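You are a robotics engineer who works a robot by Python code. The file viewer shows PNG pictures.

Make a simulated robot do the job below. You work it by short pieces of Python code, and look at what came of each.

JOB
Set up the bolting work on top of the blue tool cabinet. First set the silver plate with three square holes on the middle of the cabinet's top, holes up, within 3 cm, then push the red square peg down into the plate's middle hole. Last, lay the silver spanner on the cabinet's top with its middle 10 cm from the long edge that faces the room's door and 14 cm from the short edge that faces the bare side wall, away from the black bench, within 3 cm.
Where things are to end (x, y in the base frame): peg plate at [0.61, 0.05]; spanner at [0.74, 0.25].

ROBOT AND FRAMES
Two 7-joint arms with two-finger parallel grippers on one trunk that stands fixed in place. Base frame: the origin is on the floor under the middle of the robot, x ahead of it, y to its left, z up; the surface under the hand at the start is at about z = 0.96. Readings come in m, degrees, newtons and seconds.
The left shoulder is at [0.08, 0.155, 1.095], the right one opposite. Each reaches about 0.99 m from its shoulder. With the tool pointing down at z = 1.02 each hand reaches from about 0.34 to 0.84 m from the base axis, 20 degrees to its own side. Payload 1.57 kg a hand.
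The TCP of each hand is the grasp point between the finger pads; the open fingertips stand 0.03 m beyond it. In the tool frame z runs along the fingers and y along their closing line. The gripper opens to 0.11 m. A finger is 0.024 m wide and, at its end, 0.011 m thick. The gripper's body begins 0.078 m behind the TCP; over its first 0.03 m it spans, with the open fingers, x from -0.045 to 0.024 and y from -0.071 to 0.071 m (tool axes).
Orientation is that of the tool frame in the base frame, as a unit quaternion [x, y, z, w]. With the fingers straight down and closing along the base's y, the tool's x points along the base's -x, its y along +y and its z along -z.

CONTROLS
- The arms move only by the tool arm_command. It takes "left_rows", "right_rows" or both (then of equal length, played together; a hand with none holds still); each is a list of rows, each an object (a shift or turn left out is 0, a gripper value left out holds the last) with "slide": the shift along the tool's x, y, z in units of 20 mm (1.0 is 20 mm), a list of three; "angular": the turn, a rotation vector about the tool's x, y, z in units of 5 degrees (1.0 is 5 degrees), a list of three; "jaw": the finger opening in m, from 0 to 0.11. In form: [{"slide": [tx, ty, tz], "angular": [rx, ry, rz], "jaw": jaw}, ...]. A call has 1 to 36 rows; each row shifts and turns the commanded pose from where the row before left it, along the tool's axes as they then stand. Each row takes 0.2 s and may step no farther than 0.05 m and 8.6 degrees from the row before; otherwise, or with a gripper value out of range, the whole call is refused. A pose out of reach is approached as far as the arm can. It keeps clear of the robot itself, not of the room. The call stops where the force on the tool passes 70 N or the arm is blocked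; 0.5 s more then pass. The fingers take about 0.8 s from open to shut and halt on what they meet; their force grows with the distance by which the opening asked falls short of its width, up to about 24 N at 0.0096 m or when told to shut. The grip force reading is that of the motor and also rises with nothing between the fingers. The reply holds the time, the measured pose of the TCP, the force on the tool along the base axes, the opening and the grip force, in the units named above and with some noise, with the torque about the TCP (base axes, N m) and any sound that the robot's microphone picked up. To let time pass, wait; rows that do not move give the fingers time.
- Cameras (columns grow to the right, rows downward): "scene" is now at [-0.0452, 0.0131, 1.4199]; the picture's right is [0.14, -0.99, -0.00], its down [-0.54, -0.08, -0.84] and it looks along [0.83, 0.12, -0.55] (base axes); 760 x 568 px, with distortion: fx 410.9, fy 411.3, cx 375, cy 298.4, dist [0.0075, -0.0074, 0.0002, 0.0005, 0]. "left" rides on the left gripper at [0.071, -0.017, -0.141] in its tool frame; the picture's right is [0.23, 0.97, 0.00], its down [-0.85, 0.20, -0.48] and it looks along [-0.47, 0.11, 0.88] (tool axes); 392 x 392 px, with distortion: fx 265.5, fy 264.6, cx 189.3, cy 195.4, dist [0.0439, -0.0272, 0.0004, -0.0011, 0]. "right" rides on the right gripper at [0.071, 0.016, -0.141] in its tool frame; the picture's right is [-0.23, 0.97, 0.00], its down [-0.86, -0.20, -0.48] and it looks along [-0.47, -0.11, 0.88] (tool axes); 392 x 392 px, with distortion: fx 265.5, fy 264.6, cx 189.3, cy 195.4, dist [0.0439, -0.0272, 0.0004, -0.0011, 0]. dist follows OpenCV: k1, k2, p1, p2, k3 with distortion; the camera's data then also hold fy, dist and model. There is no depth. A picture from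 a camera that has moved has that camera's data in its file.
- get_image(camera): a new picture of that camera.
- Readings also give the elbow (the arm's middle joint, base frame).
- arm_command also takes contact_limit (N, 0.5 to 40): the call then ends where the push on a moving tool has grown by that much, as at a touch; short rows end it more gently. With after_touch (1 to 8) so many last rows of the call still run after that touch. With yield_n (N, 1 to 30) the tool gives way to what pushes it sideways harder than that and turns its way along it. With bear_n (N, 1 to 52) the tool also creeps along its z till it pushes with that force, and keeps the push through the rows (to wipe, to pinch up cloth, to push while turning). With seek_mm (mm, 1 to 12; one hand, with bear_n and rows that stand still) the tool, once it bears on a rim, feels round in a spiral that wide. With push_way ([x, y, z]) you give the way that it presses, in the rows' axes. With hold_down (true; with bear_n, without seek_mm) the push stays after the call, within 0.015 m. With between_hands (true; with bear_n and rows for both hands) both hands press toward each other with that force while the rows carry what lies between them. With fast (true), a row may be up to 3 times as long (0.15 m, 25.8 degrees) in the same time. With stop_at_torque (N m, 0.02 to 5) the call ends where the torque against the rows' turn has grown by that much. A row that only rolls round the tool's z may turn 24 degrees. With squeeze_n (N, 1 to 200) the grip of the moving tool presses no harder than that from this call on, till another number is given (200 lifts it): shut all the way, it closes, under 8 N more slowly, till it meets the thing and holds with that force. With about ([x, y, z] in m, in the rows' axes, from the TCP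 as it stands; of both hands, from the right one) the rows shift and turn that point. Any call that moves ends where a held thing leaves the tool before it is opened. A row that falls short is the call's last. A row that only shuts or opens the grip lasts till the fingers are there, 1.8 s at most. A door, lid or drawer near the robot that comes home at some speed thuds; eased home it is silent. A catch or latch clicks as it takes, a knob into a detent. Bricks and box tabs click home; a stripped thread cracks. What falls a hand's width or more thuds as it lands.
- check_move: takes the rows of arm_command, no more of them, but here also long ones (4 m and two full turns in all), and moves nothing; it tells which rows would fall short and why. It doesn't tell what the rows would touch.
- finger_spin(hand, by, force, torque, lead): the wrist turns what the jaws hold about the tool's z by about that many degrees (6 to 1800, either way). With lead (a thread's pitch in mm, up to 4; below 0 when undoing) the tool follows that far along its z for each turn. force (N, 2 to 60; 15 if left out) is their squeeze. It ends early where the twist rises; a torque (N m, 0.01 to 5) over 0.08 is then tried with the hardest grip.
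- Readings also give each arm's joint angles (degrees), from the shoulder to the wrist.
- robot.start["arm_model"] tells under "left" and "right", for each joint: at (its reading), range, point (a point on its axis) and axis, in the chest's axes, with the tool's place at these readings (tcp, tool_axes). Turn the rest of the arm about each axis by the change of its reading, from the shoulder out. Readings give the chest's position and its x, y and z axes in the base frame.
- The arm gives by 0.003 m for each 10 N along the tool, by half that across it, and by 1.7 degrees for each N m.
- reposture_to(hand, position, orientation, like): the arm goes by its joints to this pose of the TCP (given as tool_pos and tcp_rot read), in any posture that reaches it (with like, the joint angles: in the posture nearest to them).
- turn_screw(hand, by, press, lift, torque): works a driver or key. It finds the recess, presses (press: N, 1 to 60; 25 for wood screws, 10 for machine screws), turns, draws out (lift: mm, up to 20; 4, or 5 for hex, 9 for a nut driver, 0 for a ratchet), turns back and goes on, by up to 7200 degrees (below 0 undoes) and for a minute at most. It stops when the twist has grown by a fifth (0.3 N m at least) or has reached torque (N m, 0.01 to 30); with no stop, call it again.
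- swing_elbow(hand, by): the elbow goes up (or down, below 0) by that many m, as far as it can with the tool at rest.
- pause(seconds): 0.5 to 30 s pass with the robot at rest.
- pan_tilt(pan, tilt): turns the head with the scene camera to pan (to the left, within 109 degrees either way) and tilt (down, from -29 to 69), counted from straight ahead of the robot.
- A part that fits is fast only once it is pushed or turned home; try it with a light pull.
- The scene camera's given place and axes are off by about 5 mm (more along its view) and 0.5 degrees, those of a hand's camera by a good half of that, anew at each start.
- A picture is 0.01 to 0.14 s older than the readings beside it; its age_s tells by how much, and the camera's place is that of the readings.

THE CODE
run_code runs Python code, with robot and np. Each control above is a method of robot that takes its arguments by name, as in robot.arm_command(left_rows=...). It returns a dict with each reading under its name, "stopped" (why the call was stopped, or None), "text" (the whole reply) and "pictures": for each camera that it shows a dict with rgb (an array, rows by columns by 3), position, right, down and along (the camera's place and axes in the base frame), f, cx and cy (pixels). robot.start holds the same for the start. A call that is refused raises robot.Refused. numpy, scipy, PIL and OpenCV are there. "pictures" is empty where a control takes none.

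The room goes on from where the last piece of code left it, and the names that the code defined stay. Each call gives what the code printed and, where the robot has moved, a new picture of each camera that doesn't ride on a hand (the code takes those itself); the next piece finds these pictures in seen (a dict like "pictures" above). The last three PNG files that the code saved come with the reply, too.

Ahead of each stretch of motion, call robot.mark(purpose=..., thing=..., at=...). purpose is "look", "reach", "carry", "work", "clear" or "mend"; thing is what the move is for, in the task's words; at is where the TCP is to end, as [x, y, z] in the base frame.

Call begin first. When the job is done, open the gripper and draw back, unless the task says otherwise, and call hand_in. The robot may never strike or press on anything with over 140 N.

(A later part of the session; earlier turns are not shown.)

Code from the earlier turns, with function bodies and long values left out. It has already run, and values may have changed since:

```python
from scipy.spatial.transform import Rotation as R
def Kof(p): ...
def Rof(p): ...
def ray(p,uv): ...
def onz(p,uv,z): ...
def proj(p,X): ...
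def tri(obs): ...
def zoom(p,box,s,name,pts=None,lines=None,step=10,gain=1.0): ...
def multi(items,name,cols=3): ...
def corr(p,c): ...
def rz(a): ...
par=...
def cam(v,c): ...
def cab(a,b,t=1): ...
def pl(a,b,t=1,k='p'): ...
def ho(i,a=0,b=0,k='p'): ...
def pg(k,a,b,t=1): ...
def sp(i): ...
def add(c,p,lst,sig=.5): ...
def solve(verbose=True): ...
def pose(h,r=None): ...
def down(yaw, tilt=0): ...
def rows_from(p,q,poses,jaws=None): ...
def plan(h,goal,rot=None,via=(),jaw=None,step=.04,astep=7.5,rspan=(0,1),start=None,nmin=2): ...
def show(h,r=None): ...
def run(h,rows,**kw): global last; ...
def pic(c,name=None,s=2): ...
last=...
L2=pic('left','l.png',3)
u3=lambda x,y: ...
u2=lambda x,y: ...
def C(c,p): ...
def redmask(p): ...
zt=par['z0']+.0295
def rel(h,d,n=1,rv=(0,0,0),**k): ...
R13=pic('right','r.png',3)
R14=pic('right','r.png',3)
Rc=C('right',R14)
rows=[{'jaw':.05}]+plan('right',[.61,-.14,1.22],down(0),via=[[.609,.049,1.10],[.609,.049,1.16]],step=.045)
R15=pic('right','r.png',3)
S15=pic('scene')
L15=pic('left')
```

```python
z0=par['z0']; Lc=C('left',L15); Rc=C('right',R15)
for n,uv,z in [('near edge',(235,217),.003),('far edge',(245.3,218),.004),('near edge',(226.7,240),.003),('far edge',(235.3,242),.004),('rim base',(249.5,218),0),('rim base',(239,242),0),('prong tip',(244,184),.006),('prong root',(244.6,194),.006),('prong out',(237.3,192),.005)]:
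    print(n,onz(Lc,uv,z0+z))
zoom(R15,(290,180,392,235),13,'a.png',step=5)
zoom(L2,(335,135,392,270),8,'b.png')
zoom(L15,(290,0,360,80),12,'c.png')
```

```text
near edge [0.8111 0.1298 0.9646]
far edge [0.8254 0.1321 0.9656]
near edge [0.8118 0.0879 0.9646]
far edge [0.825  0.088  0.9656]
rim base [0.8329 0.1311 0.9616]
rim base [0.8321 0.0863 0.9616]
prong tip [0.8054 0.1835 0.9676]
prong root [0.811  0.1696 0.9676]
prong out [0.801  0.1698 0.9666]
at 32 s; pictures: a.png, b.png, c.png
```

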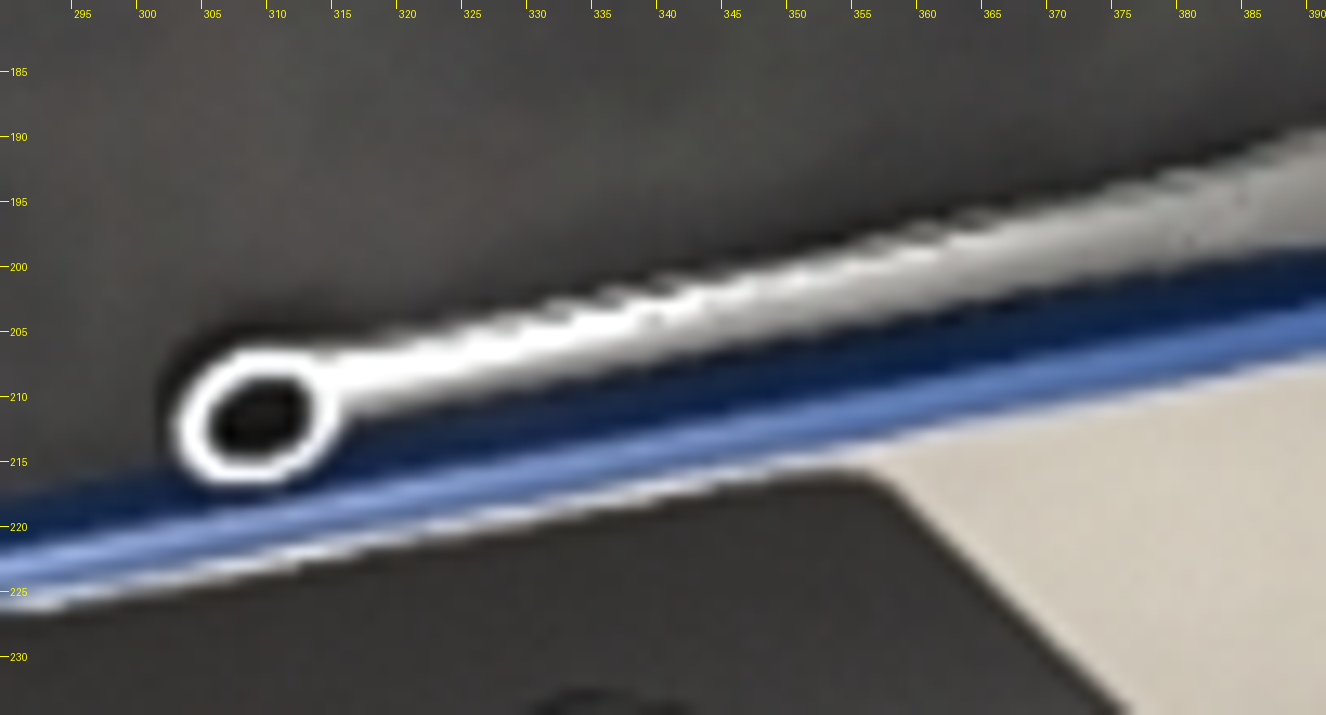

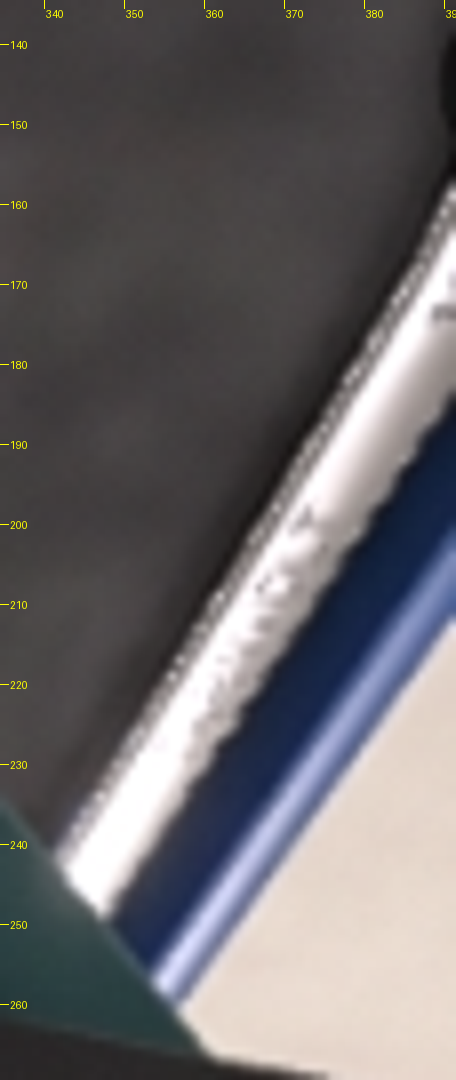

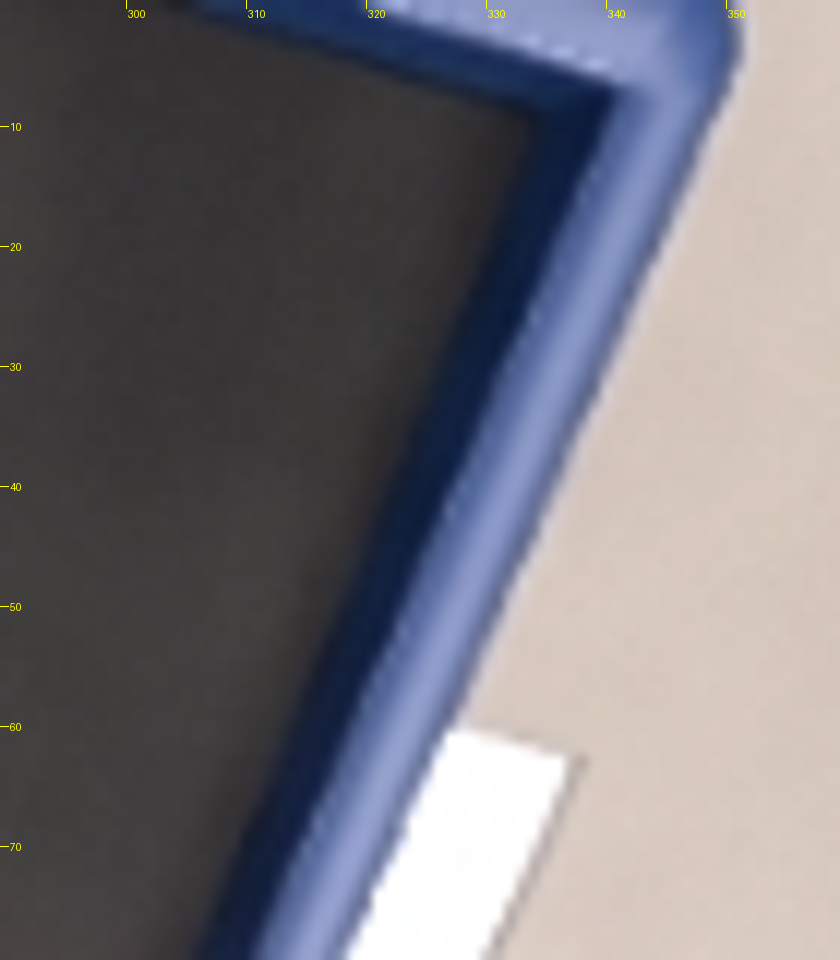

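```python
for tl in (0,2,3,5):
  for z in (1.03,.995):
    print(tl,z,robot.check_move(left_rows=rows_from(*pose('left'),[(np.array([.76,.2,1.06]),down(-80,tl)),(np.array([.798,.178,z]),down(-73,tl))]))['text'])
```

```text
0 1.03 every row is in reach
0 0.995 every row is in reach
2 1.03 every row is in reach
2 0.995 every row is in reach
3 1.03 every row is in reach
3 0.995 every row is in reach
5 1.03 every row is in reach
5 0.995 every row is in reach
at 32 s; pictures: scene
```

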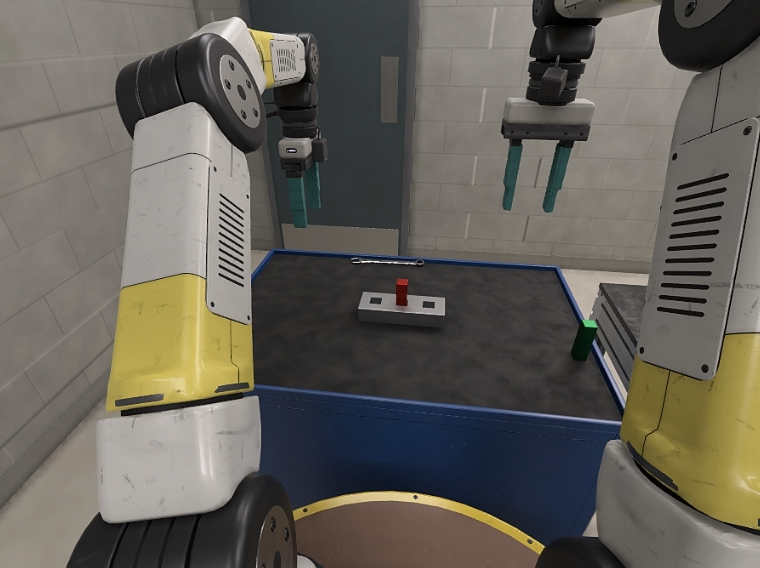

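```python
robot.mark(purpose='reach',thing='silver spanner',at=[.795,.177,.994])
rows=plan('left',[.794,.177,1.03],down(-73,3),via=[[.785,.185,1.085]],jaw=.06,step=.035)
print(robot.check_move(left_rows=rows)['text'])
run('left',rows)
L16=pic('left','l.png',3); print(last['left_joint angles'],L16['position'])
```

```text
every row is in reach
t 34.0 left [0.7946 0.1764 1.0296] yaw/pitch/roll [-73.17  -2.86   0.01] F [-0.4, -0.1, 0.1] T [0.02, -0.02, -0.04] w 0.06 g 0.0 stopped: None {"left joints allow a turn about the tool's z of": [110.0, -260.0]}
[2.0, 56.5, 7.8, 40.7, -16.1, 80.6, -68.9] [0.7524 0.2401 1.1681]
at 34 s; pictures: scene, l.png
```

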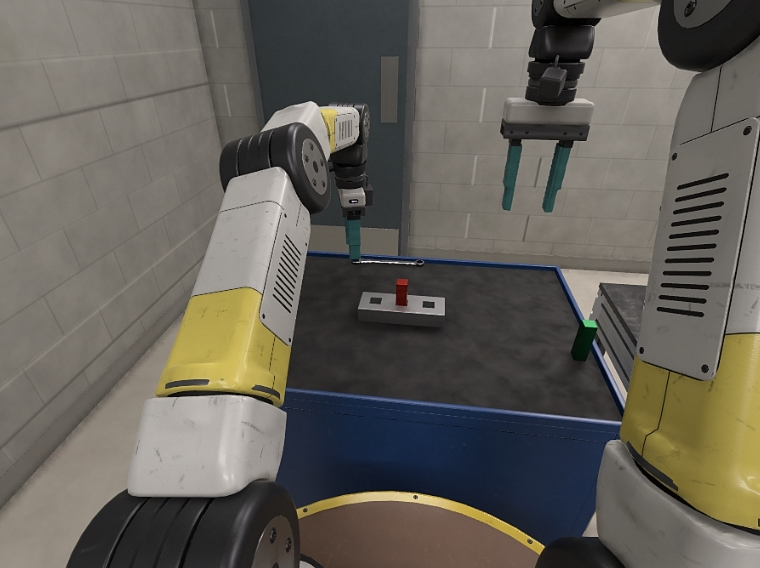

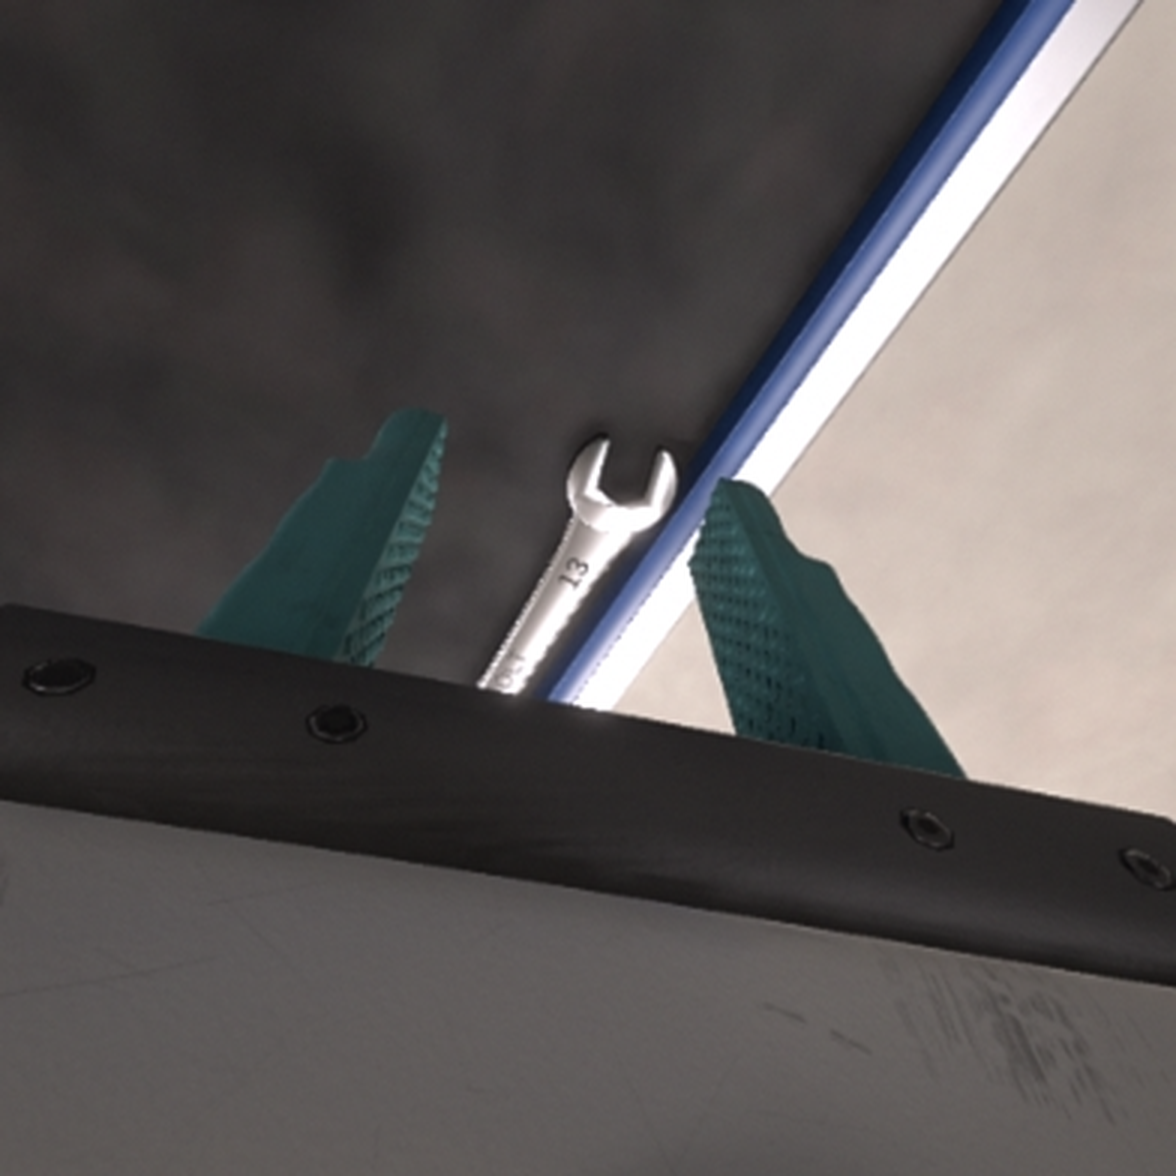

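```python
Lc=C('left',L16); p,q=pose('left')
for n,uv,z in [('near tip',(610,440),.006),('near root',(596,486),.006),('apex',(616,507),.006),('far root',(647,498),.006),('far tip',(662,450),.006),('near out',(567,490),.005),('far out',(677,482),.005),
 ('shank n',(480,685),.004),('shank f',(517,695),.004),('shank n',(545,570),.004),('shank f',(590,590),.004),('rim',(537,697),0),('rim',(720,425),0),('rim',(985,0),0)]:
    X=onz(Lc,u3(*uv),z0+z); print(n,X,q.inv().apply(X-p))
def ontool(Lc,uv,zt,p,q):
    o,d=ray(Lc,uv); o=q.inv().apply(o-p); d=q.inv().apply(d); return o+d*(zt-o[2])/d[2]
for n,uv in [('near inner front',(447,420)),('far inner front',(718,482)),('far inner back',(689,558)),('near outer front',(392,412)),('far outer front',(762,490))]:
    print(n,ontool(Lc,u3(*uv),.03,p,q))
zoom(L16,(115,125,285,215),8,'a.png',gain=1.3)
```

```text
near tip [0.8054 0.1841 0.9676] [0.0052 0.0096 0.0624]
near root [0.8088 0.1713 0.9676] [-0.0081  0.0091  0.0626]
apex [0.8168 0.1686 0.9676] [-0.013  0.016  0.063]
far root [0.8228 0.175  0.9676] [-0.0087  0.0236  0.0633]
far tip [0.8188 0.1884 0.9676] [0.0054 0.0237 0.0631]
near out [0.8028 0.1661 0.9666] [-0.0113  0.0019  0.0633]
far out [0.8278 0.1825 0.9666] [-0.0028  0.0305  0.0646]
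shank n [0.8121 0.0957 0.9656] [-0.0814 -0.0097  0.0648]
shank f [0.8241 0.0976 0.9656] [-0.083   0.0023  0.0654]
shank n [0.8099 0.1412 0.9656] [-0.0372  0.0014  0.0647]
shank f [0.8247 0.1416 0.9656] [-0.0411  0.0157  0.0654]
rim [0.8316 0.0971 0.9616] [-0.0856  0.0092  0.0697]
rim [0.8306 0.2005 0.9616] [0.0136 0.0381 0.0697]
rim [0.8257 0.3031 0.9616] [0.1132 0.0632 0.0695]
near inner front [ 0.0115 -0.03    0.03  ]
far inner front [0.0111 0.0314 0.03  ]
far inner back [-0.0087  0.0308  0.03  ]
near outer front [ 0.0105 -0.0417  0.03  ]
far outer front [0.0115 0.0417 0.03  ]
at 34 s; pictures: a.png
```

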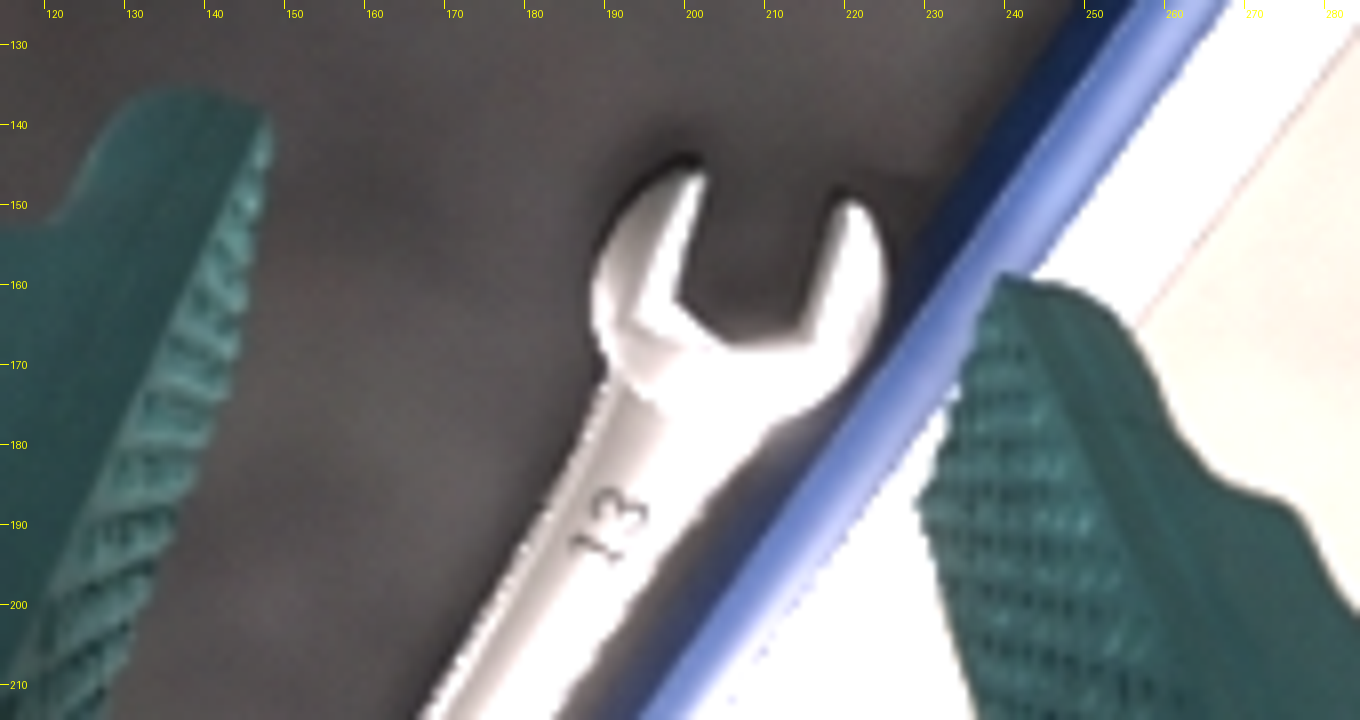

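```python
F=p+q.apply([.0062,.0162,.063]); q2=down(-73,.5)
T=F-q2.apply([0,.0195,.03]); T[2]=1.005; print(F,T)
rows=plan('left',T,q2,jaw=.028,step=.012)
print(len(rows),robot.check_move(left_rows=rows)['text'])
run('left',rows)
L17=pic('left'); zoom(L17,(125,120,265,220),9,'a.png',gain=1.2)
```

```text
[0.8114 0.187  0.9674] [0.7925 0.1813 1.005 ]
4 every row is in reach
t 35.2 left [0.7926 0.1826 1.0042] yaw/pitch/roll [-72.76  -0.76  -0.13] F [0.1, -0.2, -0.1] T [-0.02, 0.01, -0.01] w 0.0279 g 0.1 stopped: None {"left joints allow a turn about the tool's z of": [110.0, -260.0]}
at 35 s; pictures: scene, a.png
```

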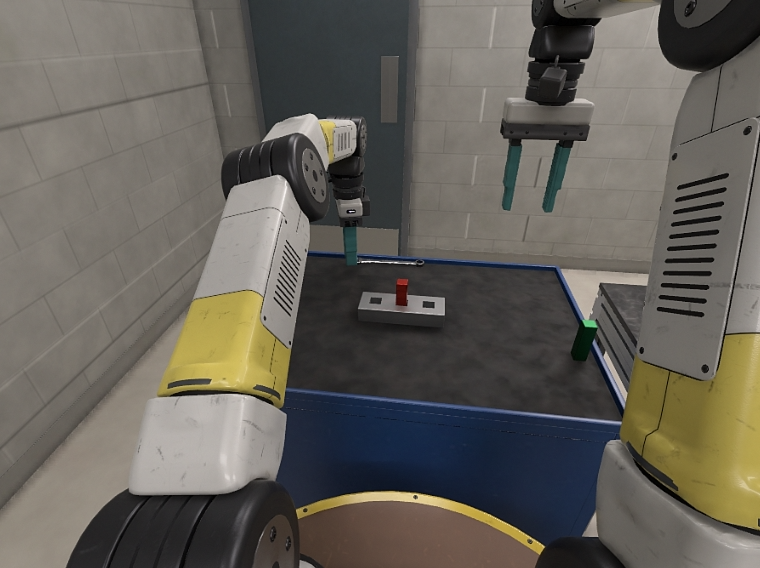

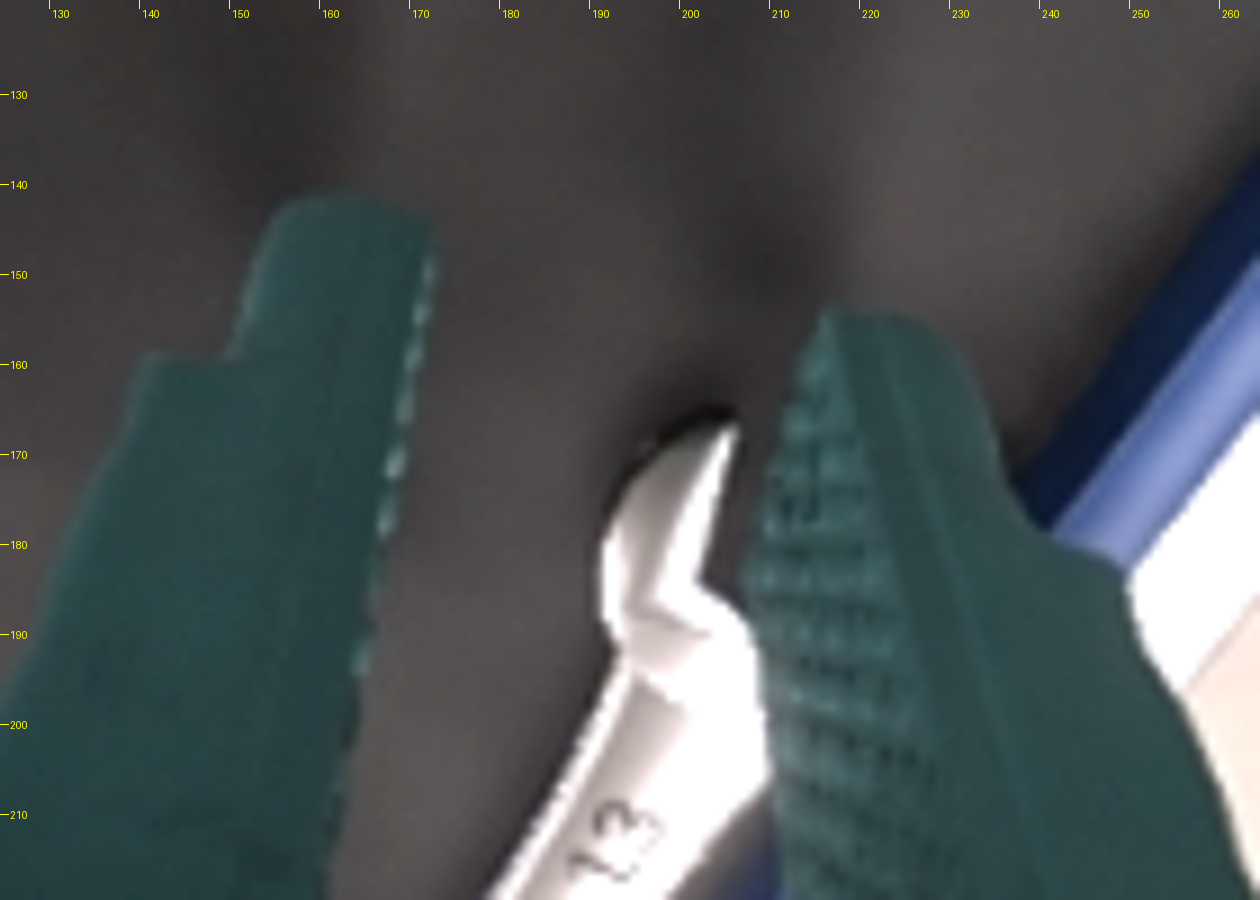

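```python
Lc=C('left',L17); p,q=pose('left')
for n,uv,z in [('near tip',(206.5,167),.006),('near root',(202,184),.006)]:
    X=onz(Lc,uv,z0+z); print(n,X,q.inv().apply(X-p))
for n,uv in [('near inner front',(173.3,147)),('far inner front',(215.5,154)),('far inner back',(207,184))]:
    print(n,ontool(Lc,uv,.03,p,q))
print(tri([(Lc,(202,184)),(C('left',L16),(199,162)),(C('left',L15),(244.6,194))]))
```

```text
near tip [0.8054 0.1826 0.9676] [-0.0035  0.0118  0.0368]
near root [0.8098 0.1693 0.9676] [-0.0175  0.012   0.0368]
near inner front [ 0.0081 -0.0145  0.03  ]
far inner front [0.0096 0.0141 0.03  ]
far inner back [-0.0135  0.0143  0.03  ]
(array([0.8059, 0.1753, 0.9808]), [array([ 0.9, -0.5]), array([-0. ,  0.2]), array([-0.4,  0.3])])
at 35 s; pictures: none, as the robot has not moved
```

```python
rows=[{'slide':[-.03,-.045,.15]}]+[{'slide':[0,0,.125]}]*6
run('left',rows,contact_limit=3)
L18=pic('left'); zoom(L18,(125,120,265,220),9,'a.png',gain=1.2); print(L18['position'])
```

```text
t 37.2 left [0.7921 0.1813 0.9911] yaw/pitch/roll [-72.85  -0.76  -0.13] F [-0.1, -0.4, -0.1] T [0.01, -0.06, 0.02] w 0.0279 g 0.1 stopped: stopped in row 7 (left hand): the force on the tool changed by as much as was asked; the commanded pose now lies on the row's line, as far along as the tool got {"left joints allow a turn about the tool's z of": [110.0, -260.0], 'stopped in row 7 (left hand)': "the force on the tool changed by as much as was asked; the commanded pose now lies on the row's line, as far along as the tool got"}
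[0.7557 0.2464 1.1311]
at 37 s; pictures: scene, a.png
```

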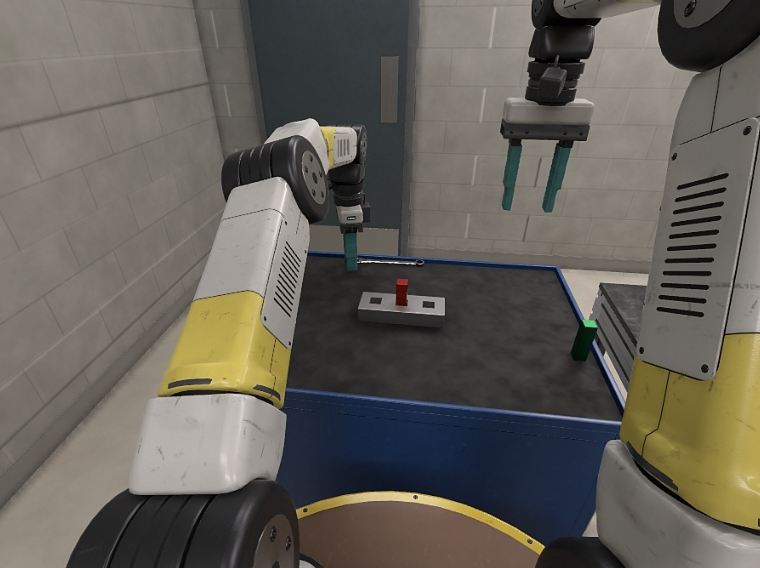

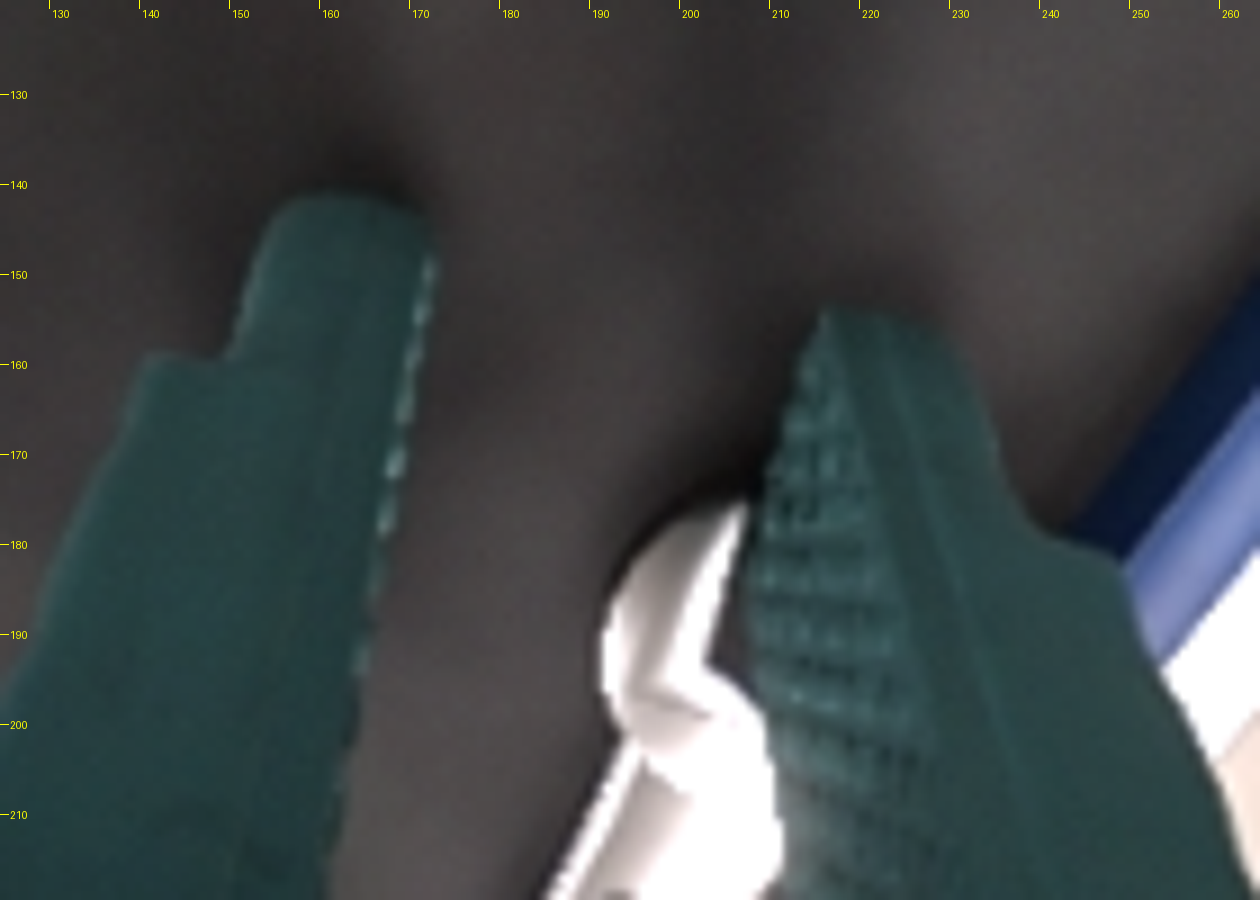

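```python
p,q=pose('left'); ring=np.array([.82,.023,0]); off=np.array([-.007,.0195,0]); c0=p+q.apply(off)
poses=[]
for a in (.1,.3,.55,.78,.93,1):
    c=ring+rz(np.radians(16*a))@(c0-ring)+[0,0,.001]; qq=R.from_euler('z',8*a,degrees=True)*q
    poses.append((c-qq.apply(off),qq))
robot.mark(purpose='work',thing='silver spanner',at=poses[-1][0].tolist())
run('left',rows_from(p,q,poses),contact_limit=10)
L19=pic('left','l.png',3); R19=pic('right'); S19=pic('scene')
zoom(S19,(330,240,450,300),11,'a.png'); zoom(R19,(290,160,392,235),12,'b.png')
```

```text
t 39.6 left [0.7501 0.1696 0.9909] yaw/pitch/roll [-64.68  -0.67  -0.02] F [-0.1, 0.7, -0.3] T [-0.01, 0.0, -0.01] w 0.0279 g 0.1 stopped: None {"left joints allow a turn about the tool's z of": [130.0, -260.0]}
at 40 s; pictures: scene, l.png, a.png, b.png
```

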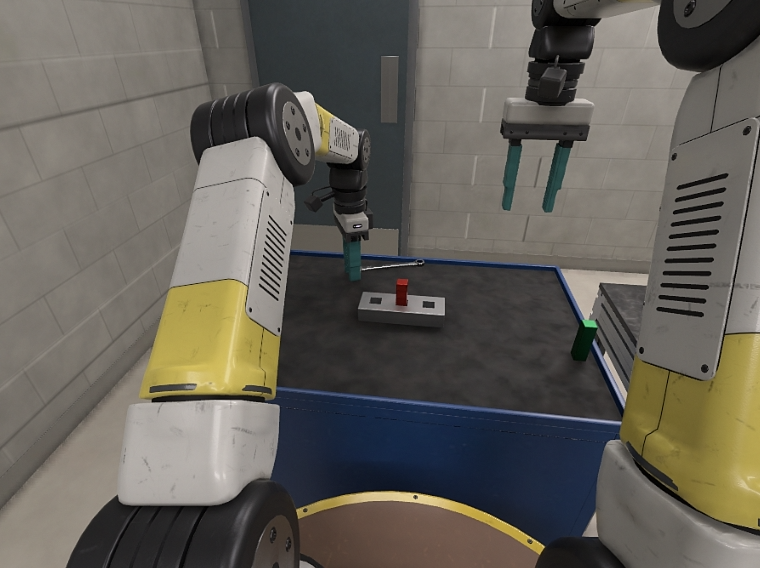

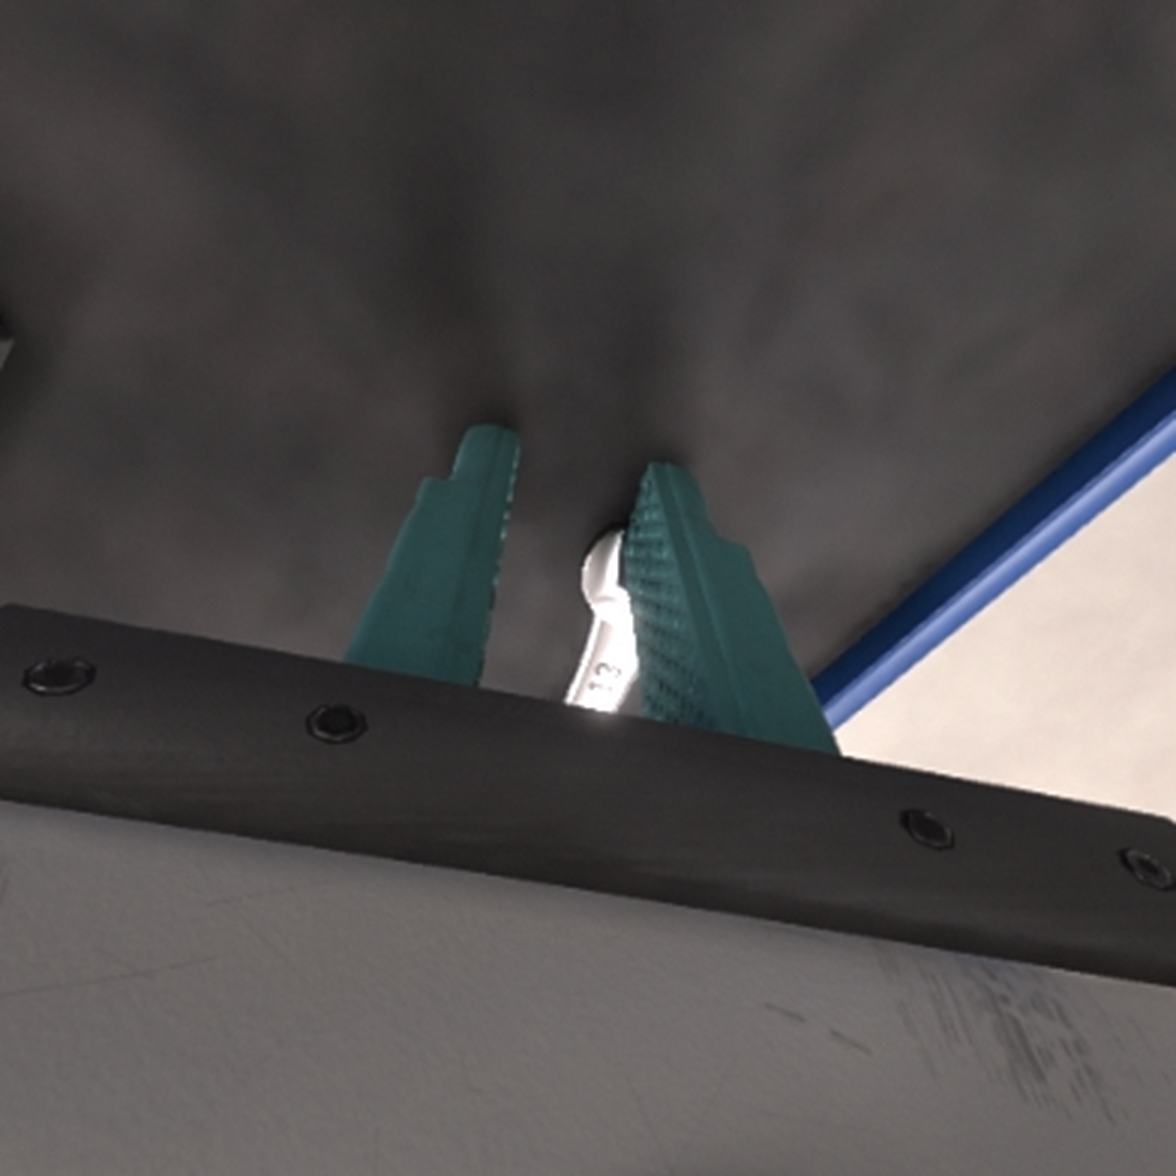

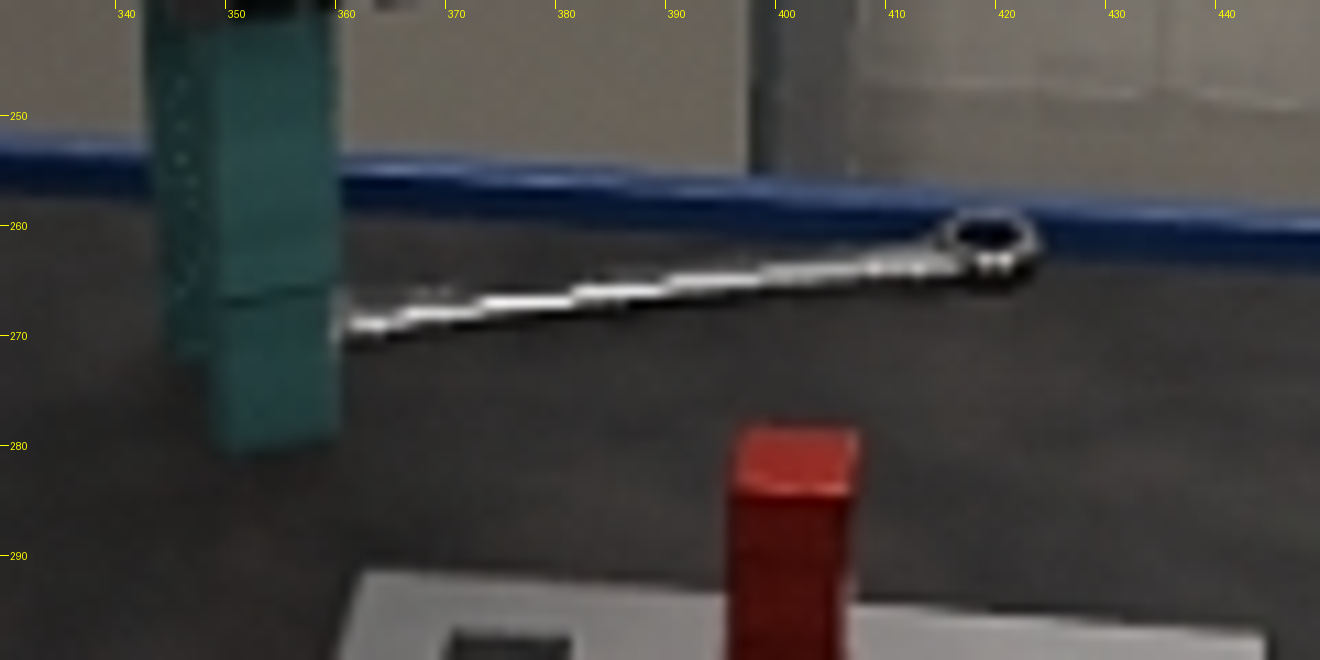

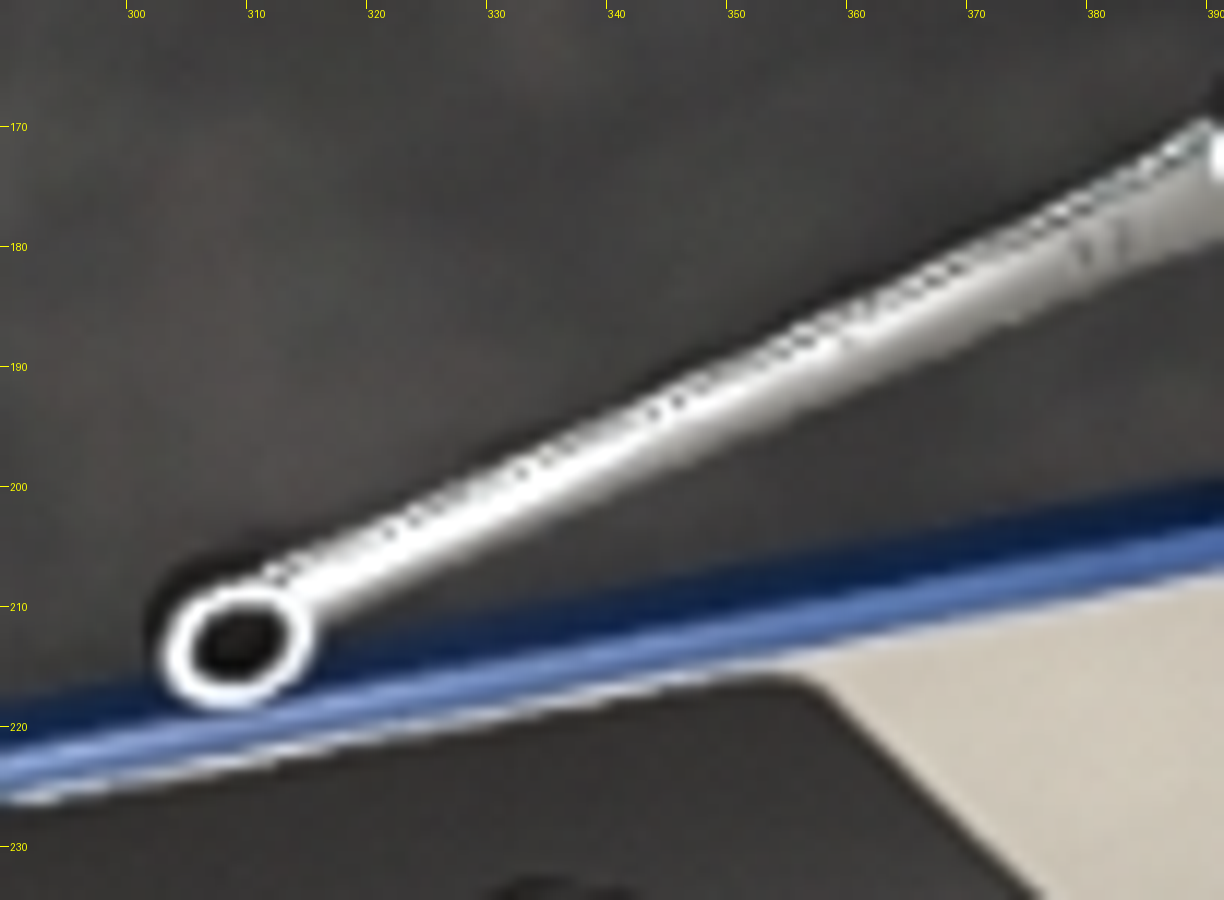

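```python
Lc=C('left',L19); print(onz(Lc,u3(592,705),z0+.004),onz(C('right',R19),(355,191.3),z0+.004),onz(C('right',R19),(320,206),z0+.004))
p,q=pose('left')
robot.mark(purpose='reach',thing='silver spanner',at=[.797,.103,.991])
rows=plan('left',[.797,.103,1.009],down(-74,1),via=[p+[.001,.002,.014],p+[.001,.002,.028],[.795,.106,1.022]],step=.022)
print(len(rows),robot.check_move(left_rows=rows)['text'])
run('left',rows)
L20=pic('left','l.png',3)
```

```text
[0.7881 0.1284 0.9656] [0.7985 0.0973 0.9656] [0.8142 0.0417 0.9656]
8 every row is in reach
t 41.5 left [0.7953 0.1019 1.0087] yaw/pitch/roll [-74.06  -0.76   0.43] F [-0.3, -0.6, -0.7] T [-0.04, -0.03, 0.01] w 0.0279 g 0.1 stopped: None {"left joints allow a turn about the tool's z of": [110.0, -250.0]}
at 42 s; pictures: scene, l.png
```

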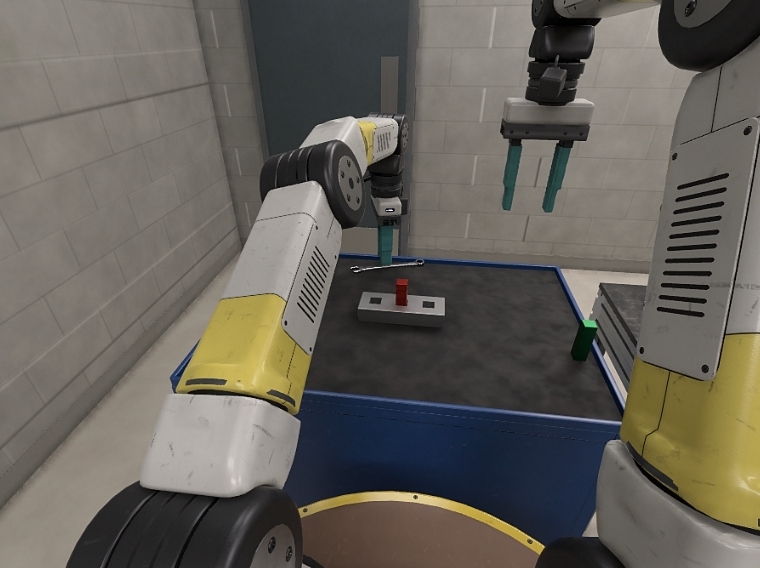

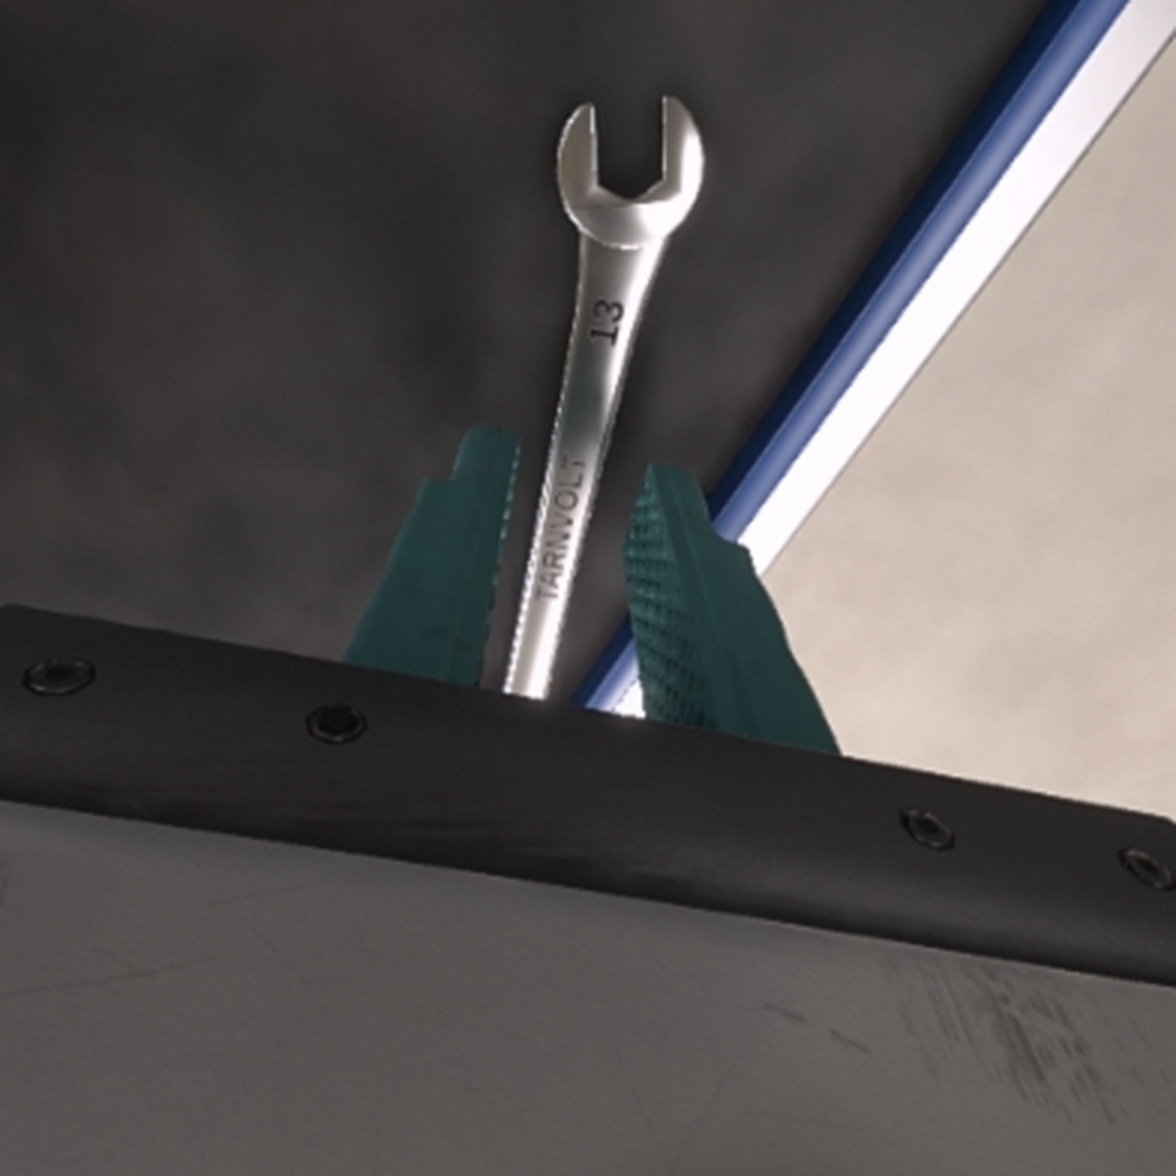

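```python
Lc=C('left',L20); p,q=pose('left')
pts=[q.inv().apply(onz(Lc,u3(*uv),z0+.004)-p) for uv in [(526,692),(566,495),(604,325)]]; print(pts)
dy=float(np.clip(pts[1][1],-.003,.003))
rows=[{'slide':[0,dy/.04,.225]}]*2+[{'slide':[0,0,.2]}]+[{'slide':[0,0,.125]}]*3
run('left',rows,contact_limit=3)
L21=pic('left','l.png',3)
```

```text
[array([-0.0656,  0.0025,  0.0429]), array([-0.0048, -0.    ,  0.0431]), array([ 0.0364, -0.0009,  0.0432])]
t 43.5 left [0.7958 0.1041 0.99  ] yaw/pitch/roll [-74.06  -0.78   0.27] F [-0.7, 0.0, 0.4] T [0.0, 0.02, 0.02] w 0.0279 g 0.0 stopped: stopped in row 6 (left hand): the force on the tool changed by as much as was asked; the commanded pose now lies on the row's line, as far along as the tool got {"left joints allow a turn about the tool's z of": [110.0, -250.0], 'stopped in row 6 (left hand)': "the force on the tool changed by as much as was asked; the commanded pose now lies on the row's line, as far along as the tool got"}
at 43 s; pictures: scene, l.png
```

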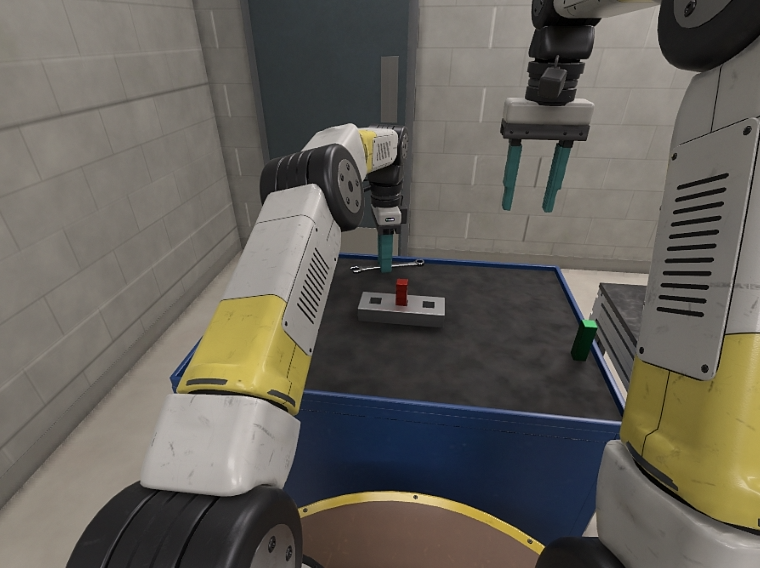

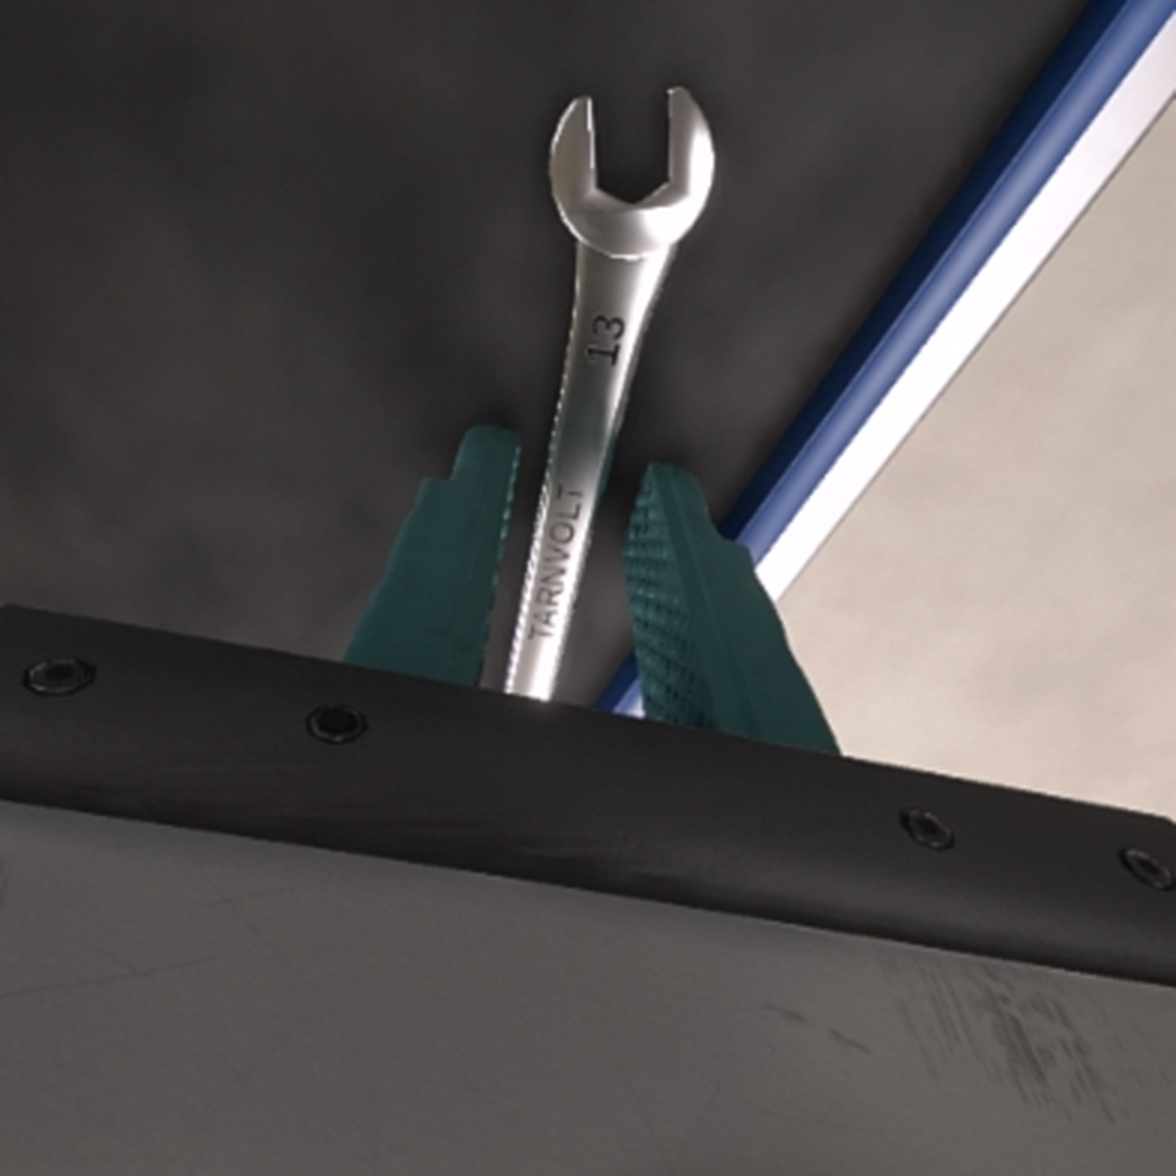

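```python
run('left',[{'jaw':0.0}])
L22=pic('left','l.png',2)
```

```text
t 44.2 left [0.7971 0.1045 0.9908] yaw/pitch/roll [-74.06  -0.76   0.43] F [0.2, -0.3, -0.1] T [-0.03, 0.02, 0.04] w 0.0134 g 24.1 stopped: None {'left_mean force': [0.23, 0.26, 0.43], 'right_mean force': [0.28, -0.11, 0.38], "left joints allow a turn about the tool's z of": [110.0, -250.0]}
at 44 s; pictures: scene, l.png
```

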